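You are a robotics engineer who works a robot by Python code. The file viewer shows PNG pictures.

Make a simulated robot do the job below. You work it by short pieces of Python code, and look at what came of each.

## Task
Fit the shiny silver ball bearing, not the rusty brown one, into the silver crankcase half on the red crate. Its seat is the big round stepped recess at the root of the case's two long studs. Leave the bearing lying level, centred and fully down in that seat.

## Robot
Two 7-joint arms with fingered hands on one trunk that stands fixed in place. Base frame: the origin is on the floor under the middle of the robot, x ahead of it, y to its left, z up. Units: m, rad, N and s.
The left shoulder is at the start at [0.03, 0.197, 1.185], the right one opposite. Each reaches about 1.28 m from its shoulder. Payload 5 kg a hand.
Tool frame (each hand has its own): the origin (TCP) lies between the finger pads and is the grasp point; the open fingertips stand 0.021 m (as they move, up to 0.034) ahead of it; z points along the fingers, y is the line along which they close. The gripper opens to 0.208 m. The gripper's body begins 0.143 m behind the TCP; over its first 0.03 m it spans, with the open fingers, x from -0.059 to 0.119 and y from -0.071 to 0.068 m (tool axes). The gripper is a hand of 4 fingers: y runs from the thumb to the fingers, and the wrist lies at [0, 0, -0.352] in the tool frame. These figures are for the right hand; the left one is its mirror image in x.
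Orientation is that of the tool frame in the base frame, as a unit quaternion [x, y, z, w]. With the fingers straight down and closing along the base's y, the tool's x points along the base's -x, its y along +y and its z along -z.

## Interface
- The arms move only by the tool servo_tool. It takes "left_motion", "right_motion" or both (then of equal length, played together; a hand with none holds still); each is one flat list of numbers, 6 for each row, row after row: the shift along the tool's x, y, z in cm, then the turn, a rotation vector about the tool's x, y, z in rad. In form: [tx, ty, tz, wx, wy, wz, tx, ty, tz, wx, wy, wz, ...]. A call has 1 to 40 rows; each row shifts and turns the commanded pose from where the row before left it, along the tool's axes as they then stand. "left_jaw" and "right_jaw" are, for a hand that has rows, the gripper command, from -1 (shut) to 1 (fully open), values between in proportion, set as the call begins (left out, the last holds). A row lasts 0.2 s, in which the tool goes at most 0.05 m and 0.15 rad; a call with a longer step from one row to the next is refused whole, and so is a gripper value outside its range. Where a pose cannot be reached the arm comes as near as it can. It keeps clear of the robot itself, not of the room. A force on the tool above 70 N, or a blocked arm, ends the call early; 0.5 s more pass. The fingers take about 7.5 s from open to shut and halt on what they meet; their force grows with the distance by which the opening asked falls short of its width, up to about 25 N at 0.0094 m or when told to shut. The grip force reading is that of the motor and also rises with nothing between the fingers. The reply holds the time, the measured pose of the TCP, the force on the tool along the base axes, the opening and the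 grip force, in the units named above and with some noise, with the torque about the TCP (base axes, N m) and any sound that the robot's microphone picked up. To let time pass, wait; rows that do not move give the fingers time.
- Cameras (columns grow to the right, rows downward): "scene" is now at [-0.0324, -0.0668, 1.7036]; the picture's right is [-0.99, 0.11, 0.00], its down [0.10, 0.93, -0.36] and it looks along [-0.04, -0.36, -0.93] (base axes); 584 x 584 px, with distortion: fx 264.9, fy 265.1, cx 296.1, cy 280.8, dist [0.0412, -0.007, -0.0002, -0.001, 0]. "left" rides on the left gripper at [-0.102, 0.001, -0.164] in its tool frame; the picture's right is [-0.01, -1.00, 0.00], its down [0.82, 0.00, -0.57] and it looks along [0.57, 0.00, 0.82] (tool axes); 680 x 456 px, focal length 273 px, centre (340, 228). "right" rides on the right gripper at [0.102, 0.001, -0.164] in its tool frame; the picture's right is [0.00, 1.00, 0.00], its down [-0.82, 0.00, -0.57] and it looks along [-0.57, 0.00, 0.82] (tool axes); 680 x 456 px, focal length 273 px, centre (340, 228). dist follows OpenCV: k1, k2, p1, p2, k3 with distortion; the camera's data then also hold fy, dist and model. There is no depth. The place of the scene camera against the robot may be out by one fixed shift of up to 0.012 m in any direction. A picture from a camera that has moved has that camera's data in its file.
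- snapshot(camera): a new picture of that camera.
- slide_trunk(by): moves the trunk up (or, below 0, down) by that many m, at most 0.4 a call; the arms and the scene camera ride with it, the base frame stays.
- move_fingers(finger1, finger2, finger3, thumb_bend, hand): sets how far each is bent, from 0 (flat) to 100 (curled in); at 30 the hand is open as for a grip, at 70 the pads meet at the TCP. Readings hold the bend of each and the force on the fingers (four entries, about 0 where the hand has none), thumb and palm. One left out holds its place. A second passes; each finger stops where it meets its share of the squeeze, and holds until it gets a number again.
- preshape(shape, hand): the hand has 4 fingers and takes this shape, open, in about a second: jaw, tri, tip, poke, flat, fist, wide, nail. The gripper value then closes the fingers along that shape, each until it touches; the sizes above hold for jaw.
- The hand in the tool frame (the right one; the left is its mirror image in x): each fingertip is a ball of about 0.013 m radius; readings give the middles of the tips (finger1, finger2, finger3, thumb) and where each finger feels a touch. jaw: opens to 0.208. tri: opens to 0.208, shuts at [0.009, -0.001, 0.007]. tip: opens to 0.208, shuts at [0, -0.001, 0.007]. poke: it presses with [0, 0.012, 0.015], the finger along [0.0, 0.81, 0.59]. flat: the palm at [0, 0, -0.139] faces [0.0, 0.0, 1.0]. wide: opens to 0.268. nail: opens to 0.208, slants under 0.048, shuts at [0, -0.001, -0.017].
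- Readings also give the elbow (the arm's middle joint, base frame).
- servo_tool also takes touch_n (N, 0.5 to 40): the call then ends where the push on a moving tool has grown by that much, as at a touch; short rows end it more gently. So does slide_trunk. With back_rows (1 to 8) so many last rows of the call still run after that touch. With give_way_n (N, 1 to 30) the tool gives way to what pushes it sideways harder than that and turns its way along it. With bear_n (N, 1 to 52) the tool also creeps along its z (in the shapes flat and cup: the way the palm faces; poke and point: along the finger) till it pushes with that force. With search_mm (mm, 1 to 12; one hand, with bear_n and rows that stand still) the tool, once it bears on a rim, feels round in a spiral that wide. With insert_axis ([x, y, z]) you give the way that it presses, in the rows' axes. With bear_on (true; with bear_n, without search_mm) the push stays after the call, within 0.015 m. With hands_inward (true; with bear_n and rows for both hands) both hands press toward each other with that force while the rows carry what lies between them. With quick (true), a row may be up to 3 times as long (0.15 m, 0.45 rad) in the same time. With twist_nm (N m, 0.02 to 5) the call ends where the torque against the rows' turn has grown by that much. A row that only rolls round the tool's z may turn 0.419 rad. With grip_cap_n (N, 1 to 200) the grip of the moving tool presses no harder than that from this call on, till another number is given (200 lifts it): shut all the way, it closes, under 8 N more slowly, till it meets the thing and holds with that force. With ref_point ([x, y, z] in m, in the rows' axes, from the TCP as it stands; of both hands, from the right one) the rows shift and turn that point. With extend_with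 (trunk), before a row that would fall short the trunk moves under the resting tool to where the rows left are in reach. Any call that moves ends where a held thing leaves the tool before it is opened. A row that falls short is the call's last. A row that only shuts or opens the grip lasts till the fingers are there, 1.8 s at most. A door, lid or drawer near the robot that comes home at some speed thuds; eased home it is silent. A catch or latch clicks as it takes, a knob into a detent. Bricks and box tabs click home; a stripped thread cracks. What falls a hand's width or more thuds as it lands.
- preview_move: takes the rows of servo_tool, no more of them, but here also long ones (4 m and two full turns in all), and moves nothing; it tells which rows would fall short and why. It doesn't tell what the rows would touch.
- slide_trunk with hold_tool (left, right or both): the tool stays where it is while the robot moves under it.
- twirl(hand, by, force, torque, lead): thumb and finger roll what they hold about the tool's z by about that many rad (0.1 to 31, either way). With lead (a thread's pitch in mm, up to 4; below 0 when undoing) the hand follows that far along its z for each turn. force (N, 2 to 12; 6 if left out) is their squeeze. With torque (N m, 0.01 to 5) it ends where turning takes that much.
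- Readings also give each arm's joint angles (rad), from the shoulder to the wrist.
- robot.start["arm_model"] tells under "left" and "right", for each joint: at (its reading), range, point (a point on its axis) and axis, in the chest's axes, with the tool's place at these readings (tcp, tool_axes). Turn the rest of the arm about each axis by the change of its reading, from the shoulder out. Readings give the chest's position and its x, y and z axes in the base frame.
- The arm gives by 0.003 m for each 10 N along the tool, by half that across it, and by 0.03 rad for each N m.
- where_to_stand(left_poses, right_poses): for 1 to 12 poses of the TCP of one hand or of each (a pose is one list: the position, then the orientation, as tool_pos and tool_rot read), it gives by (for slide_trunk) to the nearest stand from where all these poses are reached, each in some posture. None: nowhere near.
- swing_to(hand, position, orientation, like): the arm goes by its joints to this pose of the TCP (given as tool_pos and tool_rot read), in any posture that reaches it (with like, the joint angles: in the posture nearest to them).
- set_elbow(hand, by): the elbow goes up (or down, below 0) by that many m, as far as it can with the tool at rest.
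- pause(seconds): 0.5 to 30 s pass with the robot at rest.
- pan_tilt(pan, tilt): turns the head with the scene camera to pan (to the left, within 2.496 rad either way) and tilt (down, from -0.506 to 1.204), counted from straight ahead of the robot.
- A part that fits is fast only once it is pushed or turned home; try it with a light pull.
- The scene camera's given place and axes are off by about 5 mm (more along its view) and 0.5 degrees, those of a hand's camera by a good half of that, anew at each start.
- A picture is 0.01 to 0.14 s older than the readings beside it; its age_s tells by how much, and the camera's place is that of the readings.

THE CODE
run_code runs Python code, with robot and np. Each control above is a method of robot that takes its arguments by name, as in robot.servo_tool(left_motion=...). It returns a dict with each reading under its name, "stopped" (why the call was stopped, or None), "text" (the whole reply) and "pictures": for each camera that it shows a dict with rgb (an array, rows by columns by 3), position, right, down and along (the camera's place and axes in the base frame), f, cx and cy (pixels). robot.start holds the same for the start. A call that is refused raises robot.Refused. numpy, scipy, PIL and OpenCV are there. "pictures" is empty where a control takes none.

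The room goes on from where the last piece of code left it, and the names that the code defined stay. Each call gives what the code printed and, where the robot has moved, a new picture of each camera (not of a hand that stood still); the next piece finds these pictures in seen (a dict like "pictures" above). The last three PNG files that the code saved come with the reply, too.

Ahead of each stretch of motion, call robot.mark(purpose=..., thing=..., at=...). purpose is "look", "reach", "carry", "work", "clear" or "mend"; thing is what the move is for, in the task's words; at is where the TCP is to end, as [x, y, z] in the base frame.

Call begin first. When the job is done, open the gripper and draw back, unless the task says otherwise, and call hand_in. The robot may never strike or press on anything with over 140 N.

Request:
begin()

```text
The code runs in /workdir/runs/start0.
t: 0.0
left_tool_pos: [0.6504, -0.0462, 0.5167]
left_tool_rot: [0.0, 1.0, 0.001, 0.0]
left_wrist_force: [-0.1, 0.2, 1.0]
left_ft_torque: [0.02, 0.05, -0.03]
left_width: 0.208
left_finger_force: 0.0
left_shape: jaw
left_bend: [30.0, 30.0, 30.0, 30.0]
left_finger forces: [0.0, 0.1, 0.0, 0.0, 0.0, 0.1]
left_fingertips: [[-0.0366, 0.1168, 0.0084], [-0.0009, 0.1165, 0.0079], [0.0369, 0.1168, 0.0078], [0.0003, -0.1197, 0.0056]]
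left_joint angles: [-0.442, 1.44, -0.333, 1.494, 0.023, 0.347, 1.923]
left_elbow: [0.4705, 0.0243, 1.2729]
right_tool_pos: [0.0417, -0.7613, 0.5419]
right_tool_rot: [0.0, 1.0, 0.001, -0.001]
right_wrist_force: [0.0, -0.8, -0.1]
right_ft_torque: [0.0, -0.02, 0.0]
right_width: 0.208
right_finger_force: 0.1
right_shape: jaw
right_bend: [30.0, 30.0, 30.0, 30.0]
right_finger forces: [0.0, 0.0, 0.0, 0.1, 0.1, 0.0]
right_fingertips: [[0.0363, 0.1158, 0.009], [-0.0004, 0.1157, 0.009], [-0.0373, 0.1159, 0.0092], [0.0003, -0.1193, 0.0066]]
right_joint angles: [1.806, 0.857, 0.332, 1.827, -1.08, 0.258, -2.175]
right_elbow: [-0.0471, -0.6513, 1.3187]
trunk travel left (down, up): [-0.037, 0.453]
chest position: [0.0034, -0.0043, 1.1835]
chest axes: [[1.0, 0.0002, -0.0024], [-0.0002, 1.0, 0.0032], [0.0024, -0.0032, 1.0]]
head pan, tilt: [-1.677, 1.201]
at 0 s; pictures: scene, right, left
```

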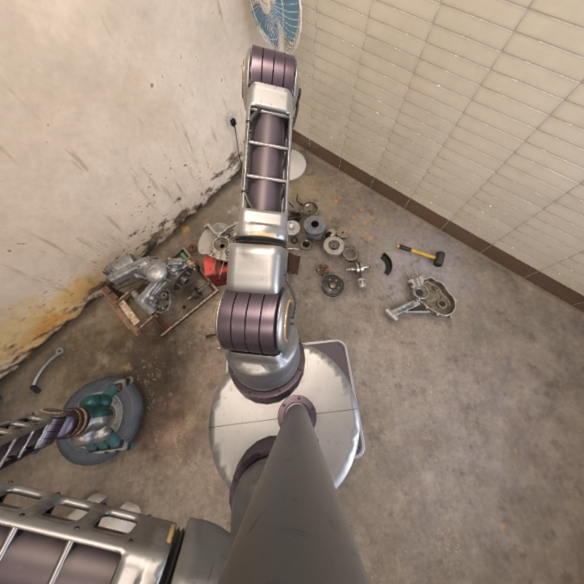

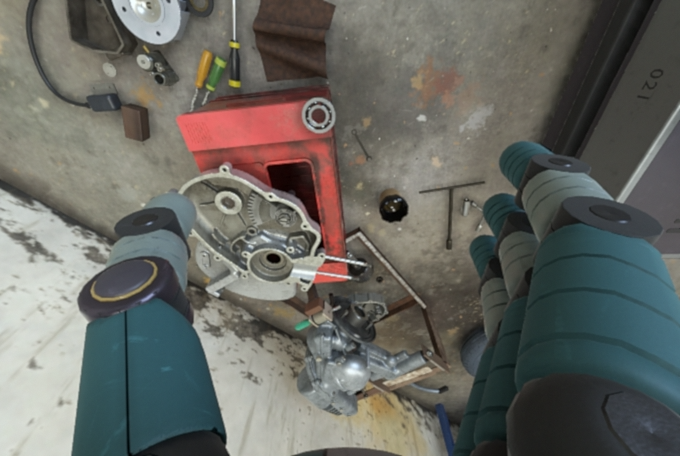

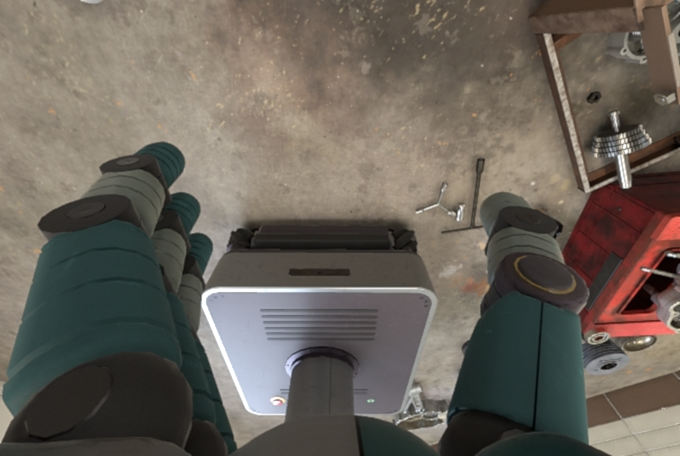

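```python
from PIL import Image
import cv2
S=robot.start
print(S.keys())
for k,p in S['pictures'].items():
    print(k,{a:b for a,b in p.items() if a!='rgb'})
def crop(p,box,scale,name):
    im=Image.fromarray(np.asarray(p['rgb']).astype('uint8')).crop(box)
    im=im.resize((int(im.width*scale),int(im.height*scale)),Image.BICUBIC); im.save(name)
crop(S['pictures']['right'],(150,60,400,320),4,'a.png')
crop(S['pictures']['scene'],(170,170,400,330),5,'b.png')
crop(S['pictures']['left'],(520,160,680,400),4,'c.png')
print(S['arm_model'])
```

```text
dict_keys(['stopped', 'text', 't', 'left_tool_pos', 'left_tool_rot', 'left_wrist_force', 'left_ft_torque', 'left_width', 'left_finger_force', 'left_shape', 'left_bend', 'left_finger forces', 'left_fingertips', 'left_joint angles', 'left_elbow', 'right_tool_pos', 'right_tool_rot', 'right_wrist_force', 'right_ft_torque', 'right_width', 'right_finger_force', 'right_shape', 'right_bend', 'right_finger forces', 'right_fingertips', 'right_joint angles', 'right_elbow', 'trunk travel left (down, up)', 'chest position', 'chest axes', 'head pan, tilt', 'pictures', 'arm_model'])
scene {'position': array([-0.0324, -0.0668,  1.7036]), 'right': array([-0.9944,  0.106 ,  0.0027]), 'down': array([ 0.098 ,  0.928 , -0.3596]), 'along': array([-0.0406, -0.3573, -0.9331]), 'f': 264.9, 'cx': 296.1, 'cy': 280.8, 'fy': 265.1, 'dist': array([ 0.0412, -0.007 , -0.0002, -0.001 ,  0.    ]), 'model': 'radial', 'age_s': 0.043}
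right {'position': array([-0.0586, -0.761 ,  0.7073]), 'right': array([0.0039, 1.    , 0.0012]), 'down': array([ 0.8202, -0.0039,  0.5721]), 'along': array([ 0.5721, -0.0013, -0.8202]), 'f': 273.2, 'cx': 340.0, 'cy': 228.0, 'age_s': 0.018}
left {'position': array([ 0.7519, -0.0448,  0.6811]), 'right': array([ 5.e-03, -1.e+00, -8.e-04]), 'down': array([-0.8201, -0.0046,  0.5721]), 'along': array([-0.5721, -0.0021, -0.8201]), 'f': 273.2, 'cx': 340.0, 'cy': 228.0, 'age_s': 0.048}
{'left': {'at': [-0.44192, 1.43902, -0.33406, 1.494, 0.02304, 0.3468, 1.92318], 'range': [[-2.25147, 2.25147], [-1.46608, 2.05949], [-2.56563, 2.56563], [0.03491, 2.56563], [-2.86234, 2.86234], [-2.00713, 2.00713], [-3.00197, 3.00197]], 'point': [[0.0276, 0.1391, -0.1659], [0.0272, 0.2007, 0.0011], [0.1557, 0.1502, 0.0402], [0.4666, 0.0281, 0.0898], [0.5498, -0.0041, -0.028], [0.6467, -0.0408, -0.3098], [0.647, -0.0412, -0.3798]], 'axis': [[-0.0022, 0.3459, 0.9383], [0.4284, 0.8481, -0.3117], [-0.8955, 0.3523, -0.272], [0.365, 0.931, 0.0041], [-0.3226, 0.1224, 0.9386], [0.3448, 0.9387, -0.0039], [-0.0038, 0.0055, 1.0]], 'slides': [False, False, False, False, False, False, False], 'tcp': [0.648, -0.0428, -0.662], 'tool_axes': [[-1.0, -0.0003, -0.0038], [-0.0003, 1.0, -0.0055], [0.0038, -0.0055, -1.0]]}, 'right': {'at': [1.80676, 0.85713, 0.33144, 1.82719, -1.08106, 0.25761, -2.1752], 'range': [[-2.25147, 2.25147], [-1.46608, 2.05949], [-2.56563, 2.56563], [0.03491, 2.56563], [-2.86234, 2.86234], [-2.00713, 2.00713], [-3.00197, 3.00197]], 'point': [[0.0276, -0.1325, -0.165], [0.0272, -0.193, 0.0024], [0.0017, -0.3242, 0.0548], [-0.0503, -0.6472, 0.1383], [-0.0257, -0.7108, 0.0073], [0.0384, -0.7558, -0.2827], [0.0386, -0.7562, -0.3527]], 'axis': [[0.0022, 0.3399, -0.9405], [0.9725, -0.2199, -0.0772],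 [-0.1776, -0.9138, 0.3654], [0.9686, -0.0967, 0.2289], [0.2132, -0.1499, -0.9655], [0.5683, 0.8228, -0.0023], [0.0037, -0.0053, -1.0]], 'slides': [False, False, False, False, False, False, False], 'tcp': [0.0397, -0.7577, -0.6348], 'tool_axes': [[-1.0, 0.0001, -0.0037], [0.0001, 1.0, -0.0053], [0.0037, -0.0053, -1.0]]}}
at 0 s; pictures: a.png, b.png, c.png
```

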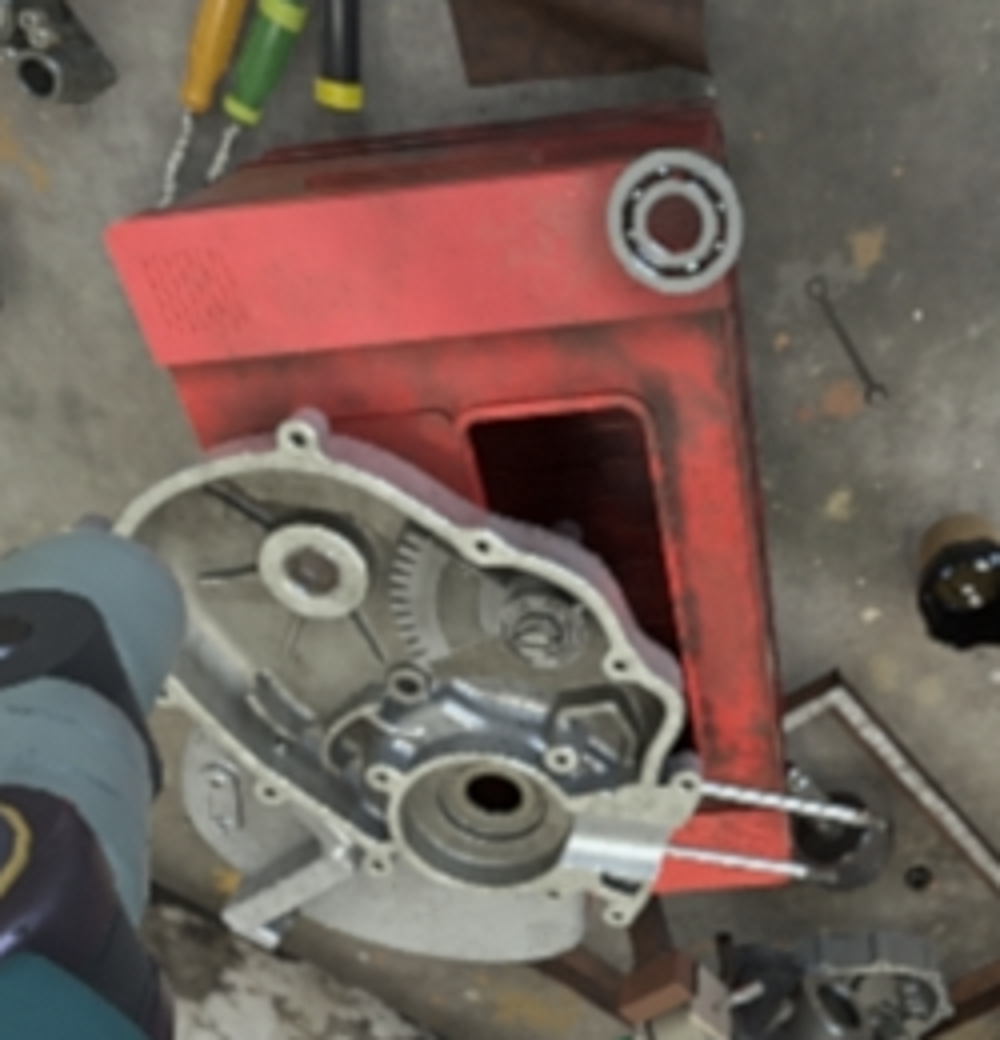

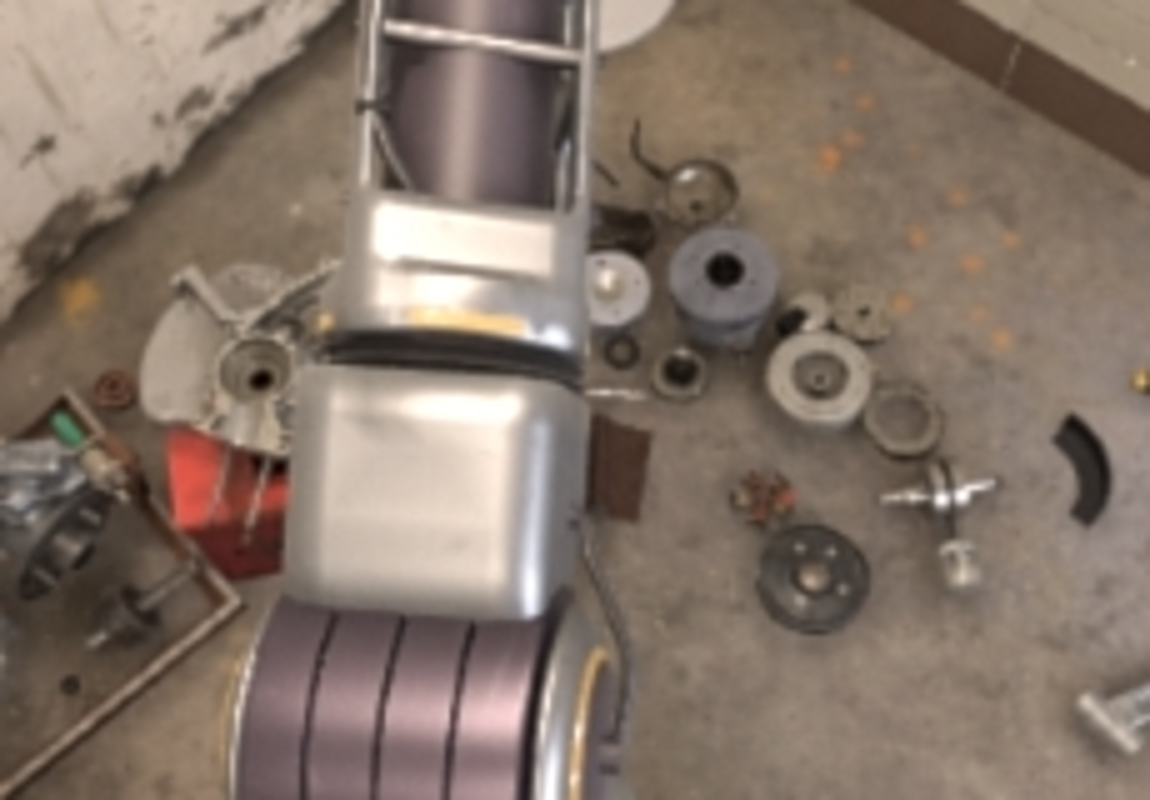

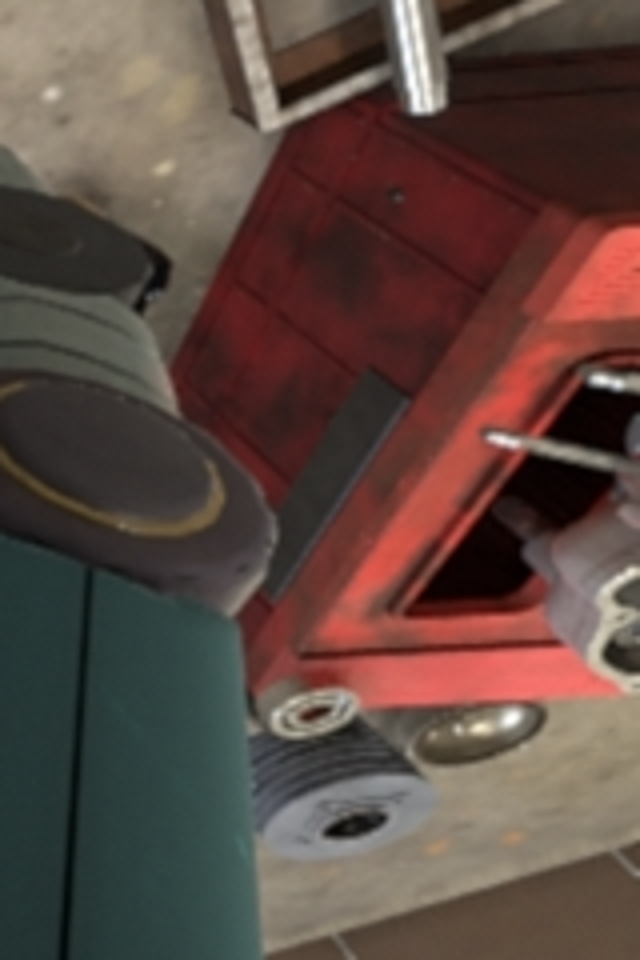

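```python
from scipy.spatial.transform import Rotation as R
from scipy.optimize import least_squares
def camR(p): return np.array([p['right'],p['down'],p['along']]).T
def ray(p,u,v):
    if 'dist' in p:
        K=np.array([[p['f'],0,p['cx']],[0,p['fy'],p['cy']],[0,0,1]])
        x,y=cv2.undistortPoints(np.array([[[u,v]]],float),K,np.array(p['dist']))[0,0]
    else: x,y=(u-p['cx'])/p['f'],(v-p['cy'])/p['f']
    d=camR(p)@np.array([x,y,1]); return np.array(p['position']),d/np.linalg.norm(d)
def proj(p,X):
    X=np.atleast_2d(X); c=(X-p['position'])@camR(p)
    if 'dist' in p:
        K=np.array([[p['f'],0,p['cx']],[0,p['fy'],p['cy']],[0,0,1]])
        return cv2.projectPoints(c,np.zeros(3),np.zeros(3),K,np.array(p['dist']))[0][:,0]
    return np.c_[p['cx']+p['f']*c[:,0]/c[:,2],p['cy']+p['f']*c[:,1]/c[:,2]]
def tri(rays):
    A=np.zeros((3,3));b=np.zeros(3)
    for o,d in rays:
        M=np.eye(3)-np.outer(d,d);A+=M;b+=M@o
    X=np.linalg.solve(A,b)
    return X,[np.linalg.norm(np.cross(X-o,d)) for o,d in rays]
def onz(p,u,v,z):
    o,d=ray(p,u,v); return o+d*(z-o[2])/d[2]
P=S['pictures']
B,e=tri([ray(P['right'],318.75,115.25),ray(P['left'],598.5,338)]);print(B,e)
for u,v in [(150+608/4,60+221/4),(150+743/4,60+221/4),(150+675/4,60+149/4),(150+675/4,60+294/4)]: print(onz(P['right'],u,v,B[2]))
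C,e=tri([ray(P['right'],150+482/4,60+820/4),ray(P['scene'],170+255/5,170+368/5)]);print(C,e)
C2,e=tri([ray(P['right'],150+495/4,60+793/4),ray(P['scene'],170+261/5,170+379/5)]);print(C2,e)
for u,v in [(150+398/4,60+820/4),(150+568/4,60+820/4),(150+482/4,60+760/4),(150+482/4,60+882/4)]: print(onz(P['right'],u,v,C[2]))
# more snapshots to average noise
def avgshot(cam,n=6):
    ps=[robot.snapshot(camera=cam)['pictures'][cam] for i in range(n)]
    q=dict(ps[-1]); q['rgb']=np.mean([np.asarray(p['rgb'],float) for p in ps],0)
    for k in ['position','right','down','along']: q[k]=np.mean([p[k] for p in ps],0)
    return q
R0=avgshot('right'); S0=avgshot('scene'); L0=avgshot('left')
crop(R0,(225,220,335,305),10,'a.png')
crop(R0,(280,80,360,150),12,'b.png')
crop(S0,(185,210,245,290),12,'c.png')
```

```text
[ 0.04757663 -0.79468427  0.21703239] [np.float64(0.0030281793815179936), np.float64(0.0030281793815180665)]
[ 0.04955392 -0.82540358  0.21703239]
[ 0.04979271 -0.76807645  0.21703239]
[ 0.02172692 -0.79560052  0.21703239]
[ 0.08011845 -0.79842931  0.21703239]
[ 0.3348072  -0.90616786  0.27559391] [np.float64(0.003781855559126565), np.float64(0.003781855559126746)]
[ 0.33325846 -0.90263528  0.25518241] [np.float64(0.004389155062594185), np.float64(0.004389155062594228)]
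[ 0.33753657 -0.95450364  0.27559391]
[ 0.33798865 -0.86415644  0.27559391]
[ 0.29658016 -0.90370976  0.27559391]
[ 0.38413716 -0.91680173  0.27559391]
at 0 s; pictures: a.png, b.png, c.png
```

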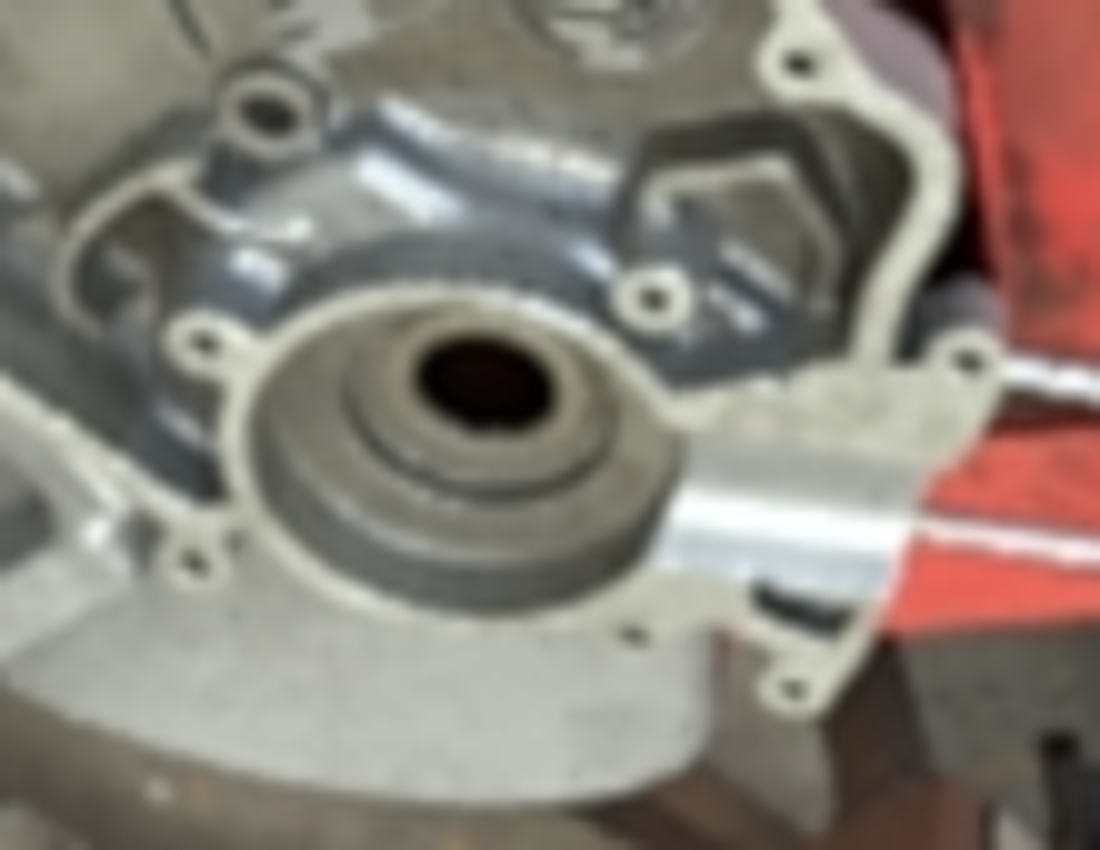

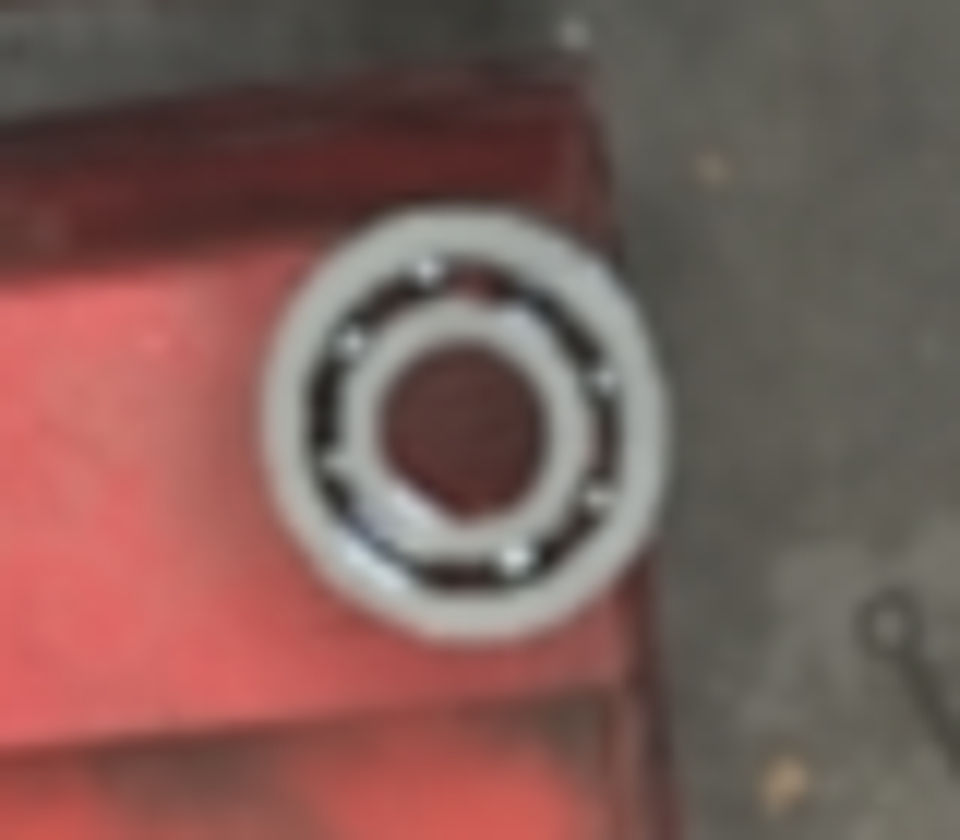

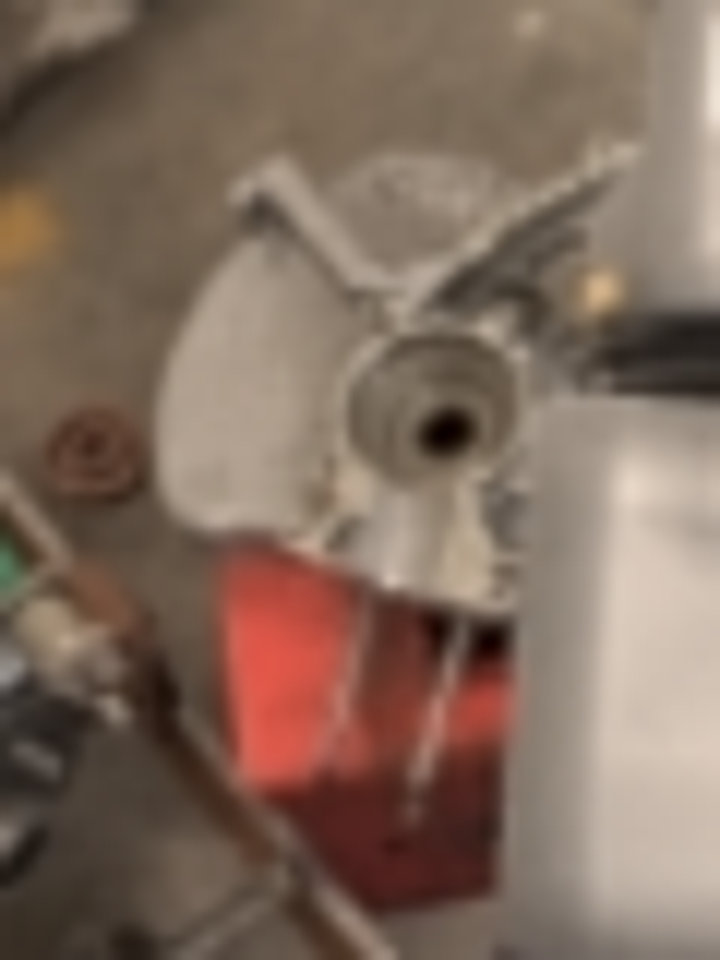

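```python
def topview(p,c,z,half,n=900,name=None):
    # right=+y, down=+x
    g=np.linspace(-half,half,n); Y,X=np.meshgrid(c[1]+g,c[0]+g)
    uv=proj(p,np.c_[X.ravel(),Y.ravel(),np.full(X.size,z)]).astype('float32')-0.5
    im=cv2.remap(np.asarray(p['rgb'],'float32'),uv[:,0].reshape(n,n),uv[:,1].reshape(n,n),cv2.INTER_LANCZOS4)
    im=np.clip(im,0,255).astype('uint8')
    if name: Image.fromarray(im).save(name)
    return im
topview(R0,C+[0,0.04,0],C[2],0.15,name='a.png')
topview(S0,C+[0,0.04,0],C[2],0.15,name='b.png')
crop(L0,(575,315,625,360),20,'c.png')
print(R0['position'],R0['along'])
```

```text
[-0.0586 -0.761   0.7073] [ 0.5721 -0.0013 -0.8202]
at 0 s; pictures: a.png, b.png, c.png
```

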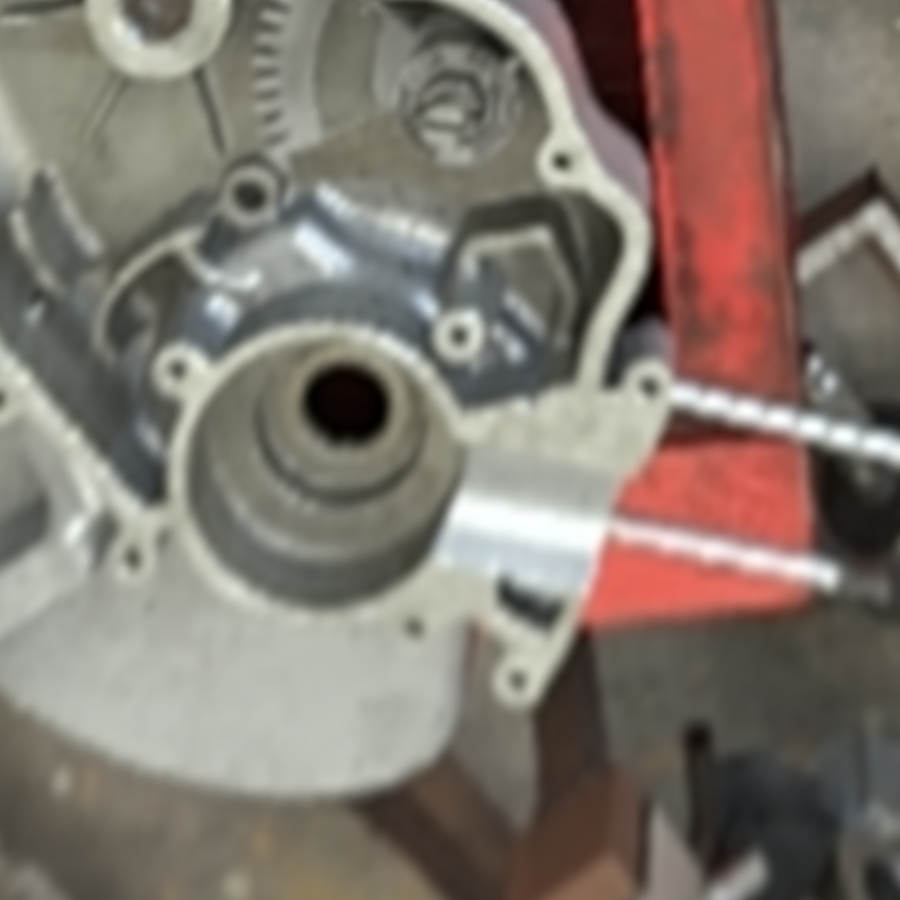

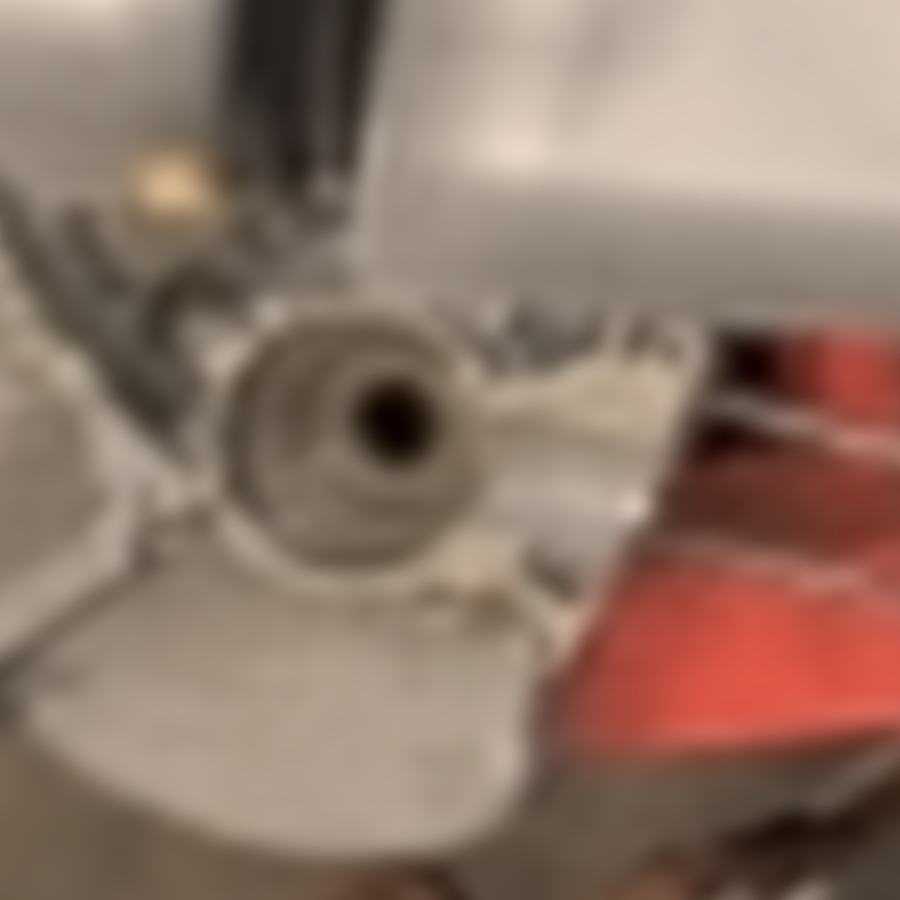

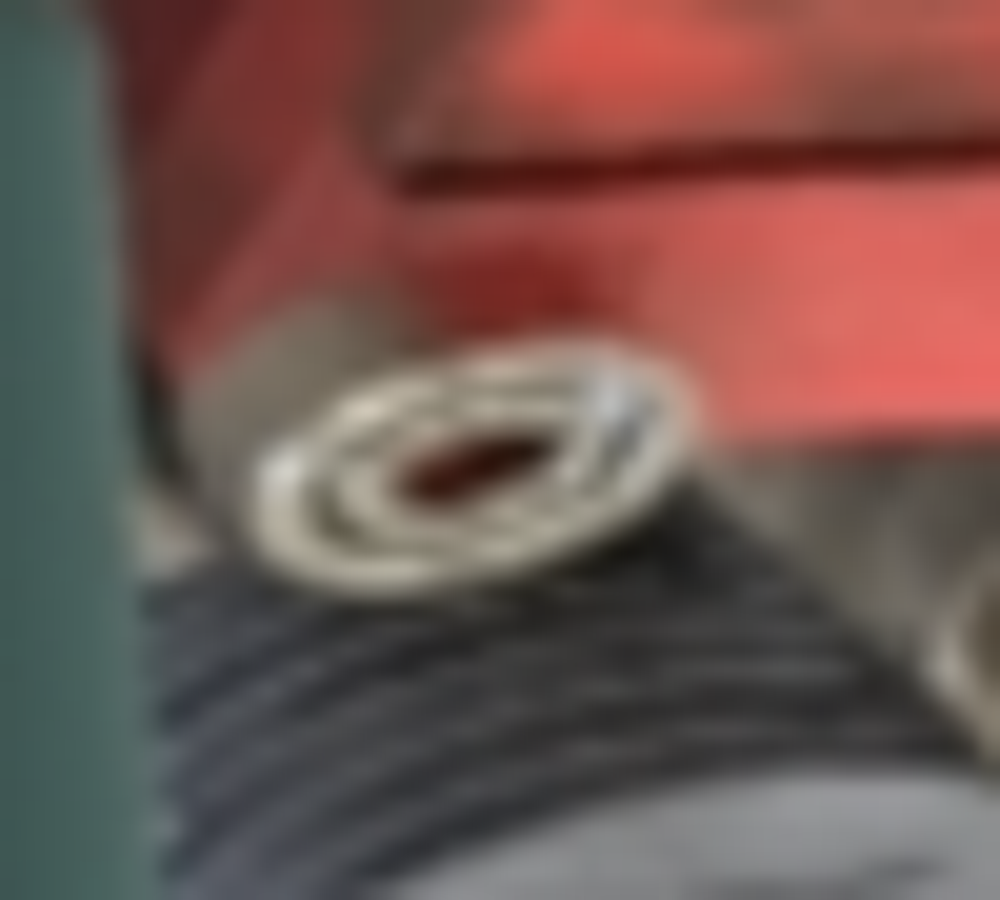

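```python
def ori(yaw,lean,roll=0):
    # yaw about base z from the start pose; lean: wrist toward tool +x
    R0_=R.from_matrix(np.array([[-1,0,0],[0,1,0],[0,0,-1.]]))
    return R.from_euler('z',yaw,degrees=True)*R0_*R.from_euler('x',roll,degrees=True)*R.from_euler('y',-lean,degrees=True)
print(ori(0,12).apply([0,0,-0.352]),ori(-67,12).apply([0,0,-0.352]))
def rows_between(poses):
    out=[]
    for (p0,r0),(p1,r1) in zip(poses[:-1],poses[1:]):
        out+=list(r0.inv().apply(np.array(p1)-np.array(p0))*100)+list((r0.inv()*r1).as_rotvec())
    return [float(x) for x in out]
cur=(np.array(S['right_tool_pos']),R.from_quat(S['right_tool_rot']))
for yaw,lean in [(0,0),(-67,5),(-67,8),(-67,12),(-45,12),(-45,15),(-30,15),(0,20)]:
    w=robot.where_to_stand(right_poses=[list(map(float,[0.34,-0.907,0.34]))+list(map(float,ori(yaw,lean).as_quat()))])
    pv=robot.preview_move(right_motion=rows_between([cur,([0.049,-0.797,0.23],ori(0,lean)),([0.049,-0.797,0.36],ori(0,lean)),([0.34,-0.907,0.36],ori(yaw,lean)),([0.34,-0.907,0.30],ori(yaw,lean))]))
    print(yaw,lean,w['text'],'|',pv['text'])
```

```text
[-0.07318492  0.          0.34430796] [-0.02859562  0.06736707  0.34430796]
0 0 by: None | right hand would fall short: row 4 (row 4: the arm is stretched; short by 0.025 m and 0.0 rad; no clear posture reaches the last pose from here; it does with the tool turned by [-0.524, 0.0, 0.0] rad about the base axes; with extend_with the robot looks for a place from which the rows are in reach)
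right fingertips at the last pose, as now bent (base frame): [[0.304, -0.791, 0.293], [0.341, -0.791, 0.293], [0.378, -0.791, 0.293], [0.341, -1.026, 0.296]]
-67 5 by: None | every row is in reach
right fingertips at the last pose, as now bent (base frame): [[0.433, -0.828, 0.29], [0.448, -0.862, 0.293], [0.462, -0.896, 0.297], [0.231, -0.954, 0.296]]
-67 8 by: None | every row is in reach
right fingertips at the last pose, as now bent (base frame): [[0.434, -0.829, 0.288], [0.448, -0.862, 0.293], [0.462, -0.896, 0.299], [0.231, -0.954, 0.296]]
-67 12 by: 0.0 | every row is in reach
right fingertips at the last pose, as now bent (base frame): [[0.434, -0.83, 0.286], [0.448, -0.863, 0.294], [0.462, -0.896, 0.301], [0.231, -0.954, 0.296]]
-45 12 by: 0.0 | every row is in reach
right fingertips at the last pose, as now bent (base frame): [[0.398, -0.8, 0.286], [0.424, -0.826, 0.293], [0.449, -0.852, 0.301], [0.257, -0.992, 0.296]]
-45 15 by: 0.0 | every row is in reach
right fingertips at the last pose, as now bent (base frame): [[0.399, -0.801, 0.284], [0.424, -0.826, 0.293], [0.449, -0.852, 0.303], [0.257, -0.992, 0.296]]
-30 15 by: 0.0 | every row is in reach
right fingertips at the last pose, as now bent (base frame): [[0.37, -0.79, 0.284], [0.401, -0.807, 0.293], [0.431, -0.825, 0.303], [0.282, -1.011, 0.296]]
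0 20 by: None | every row is in reach
right fingertips at the last pose, as now bent (base frame): [[0.309, -0.791, 0.281], [0.344, -0.791, 0.294], [0.378, -0.791, 0.306], [0.343, -1.026, 0.297]]
at 0 s; pictures: scene
```

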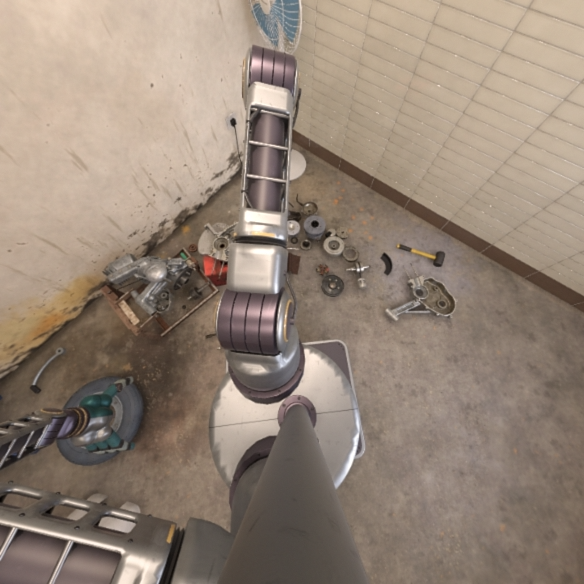

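```python
from scipy.spatial.transform import Slerp
cmd=[np.array(S['right_tool_pos']),R.from_quat(S['right_tool_rot'])]
def jaw(w): return float(-1+2*w/0.208)
def show(r):
    for k in ['t','stopped','right_tool_pos','right_tool_rot','right_wrist_force','right_ft_torque','right_width','right_finger_force','right_bend','right_finger forces','right_fingertips','right_joint angles','trunk travel left (down, up)']: print(k,r.get(k))
def line(p1,r1,n,ease=True):
    p0,r0=cmd; s=np.linspace(0,1,n+1)
    if ease: s=0.5-0.5*np.cos(np.pi*s)
    sl=Slerp([0,1],R.concatenate([r0,r1]))
    return [(p0+(np.array(p1)-p0)*t,sl(t)) for t in s]
def go(poses,**kw):
    r=robot.servo_tool(right_motion=rows_between(poses),**kw)
    cmd[0],cmd[1]=np.array(poses[-1][0]),poses[-1][1]
    if r['stopped']: cmd[0],cmd[1]=np.array(r['right_tool_pos']),R.from_quat(r['right_tool_rot'])
    return r
tgt=[0.048,-0.796,0.30]
robot.mark(purpose='reach',thing='shiny silver ball bearing',at=tgt)
r=robot.preshape(shape='tip',hand='right'); print(r['right_fingertips'])
r=go(line(tgt,ori(0,12),18),right_jaw=jaw(0.088)); print(r['text'])
R1=avgshot('right'); r1=r
crop(R1,(0,0,680,456),2,'a.png')
```

```text
[[0.0369, 0.1607, -0.0165], [-0.0004, 0.1157, 0.009], [-0.0379, 0.1602, -0.0173], [-0.0003, -0.12, 0.0053]]
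t: 5.7
left_tool_pos: [0.6501, -0.0462, 0.5151]
left_tool_rot: [0.0, 1.0, 0.001, -0.001]
left_wrist_force: [-1.3, 0.0, 1.0]
left_ft_torque: [0.03, 0.0, 0.04]
left_width: 0.208
left_finger_force: 0.1
left_shape: jaw
left_bend: [30.0, 30.0, 30.0, 30.0]
left_finger forces: [0.0, 0.0, 0.0, 0.1, 0.0, 0.0]
left_fingertips: [[-0.0366, 0.1168, 0.0084], [-0.0009, 0.1165, 0.0079], [0.0369, 0.1168, 0.0078], [0.0003, -0.1197, 0.0056]]
left_joint angles: [-0.442, 1.44, -0.335, 1.491, 0.024, 0.351, 1.923]
left_elbow: [0.4725, 0.0239, 1.2724]
right_tool_pos: [0.049, -0.7964, 0.3015]
right_tool_rot: [0.001, 0.995, -0.001, 0.102]
right_wrist_force: [0.1, 0.1, -0.7]
right_ft_torque: [-0.02, 0.04, 0.0]
right_width: 0.088
right_finger_force: 0.0
right_shape: tip
right_bend: [1.0, 53.0, 1.0, 53.0]
right_finger forces: [0.0, 0.0, 0.1, 0.0, 0.0, 0.0]
right_fingertips: [[0.0369, 0.1607, -0.0165], [0.0001, 0.0557, 0.0086], [-0.0379, 0.1602, -0.0173], [-0.0001, -0.0599, 0.0057]]
right_joint angles: [2.014, 1.491, 0.653, 1.223, -1.023, 0.361, -2.686]
right_elbow: [-0.152, -0.6172, 1.0348]
right joints allow a turn about the tool's z of: [6.283, -0.349]
trunk travel left (down, up): [-0.037, 0.453]
chest position: [0.0029, -0.0041, 1.1835]
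chest axes: [[1.0, 0.0, -0.0021], [0.0, 1.0, 0.0032], [0.0021, -0.0032, 1.0]]
head pan, tilt: [-1.677, 1.201]
at 6 s; pictures: scene, right, a.png
```

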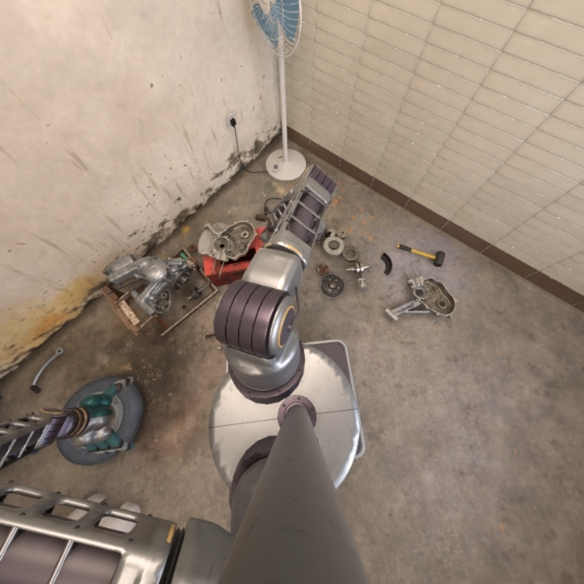

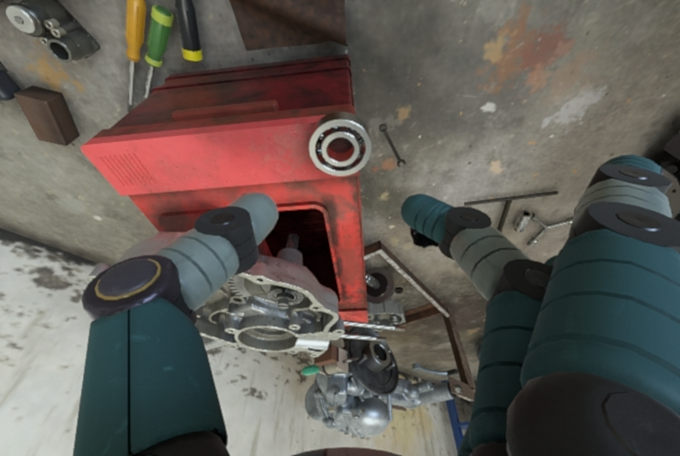

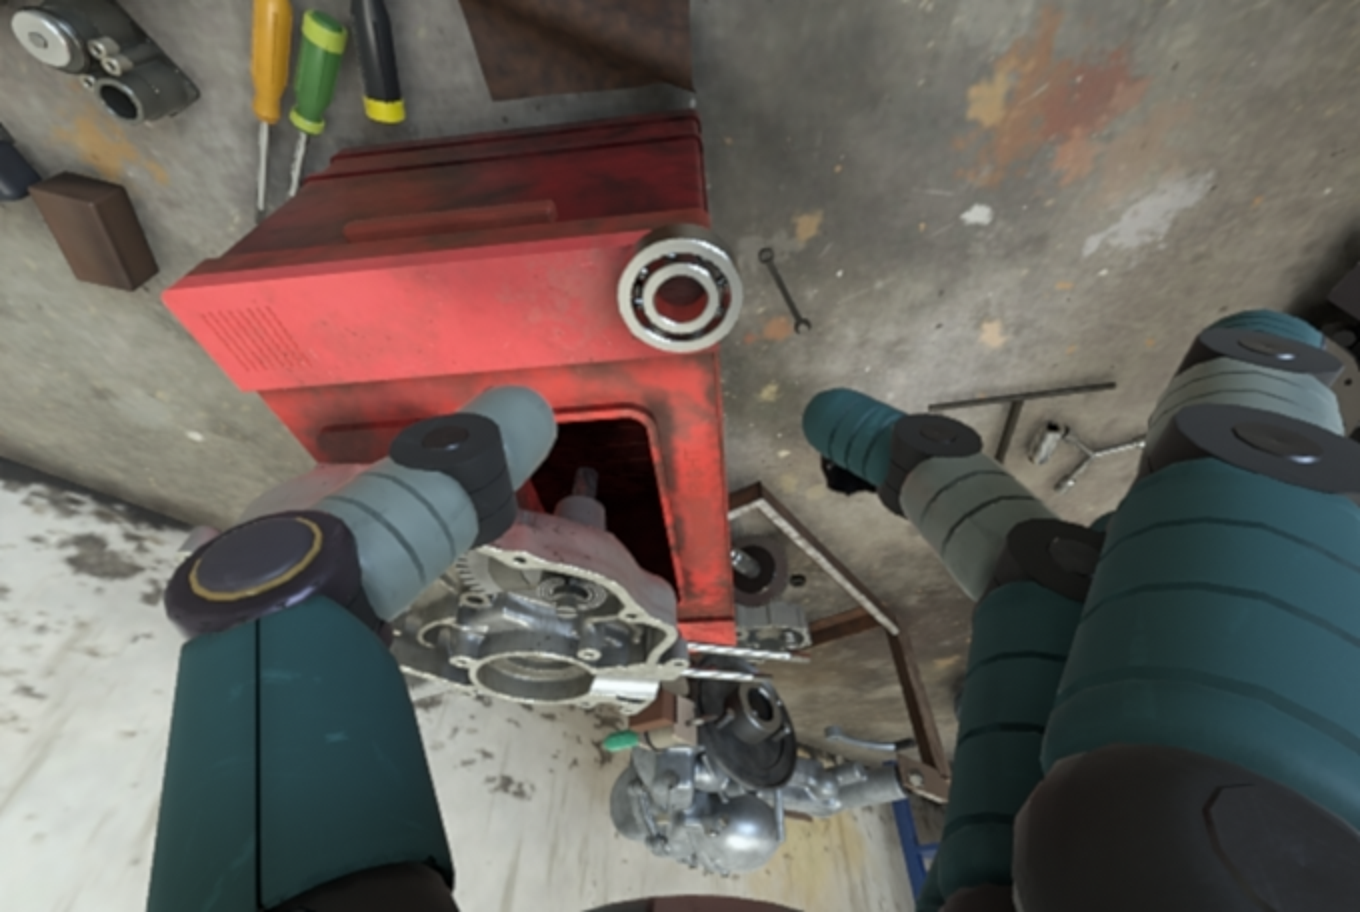

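```python
crop(R1,(215,295,355,370),9,'a.png')
crop(R1,(295,100,385,190),11,'b.png')
topview(R1,C+[0,0.04,0],C[2],0.15,name='c.png')
S1=avgshot('scene')
print({a:b for a,b in R1.items() if a!='rgb'})
```

```text
{'position': array([-0.0854, -0.7944,  0.4424]), 'right': array([ 0.0077,  1.    , -0.0016]), 'down': array([ 0.6857, -0.0041,  0.7278]), 'along': array([ 0.7277, -0.0067, -0.6858]), 'f': 273.2, 'cx': 340.0, 'cy': 228.0, 'age_s': 0.015}
at 6 s; pictures: a.png, b.png, c.png
```

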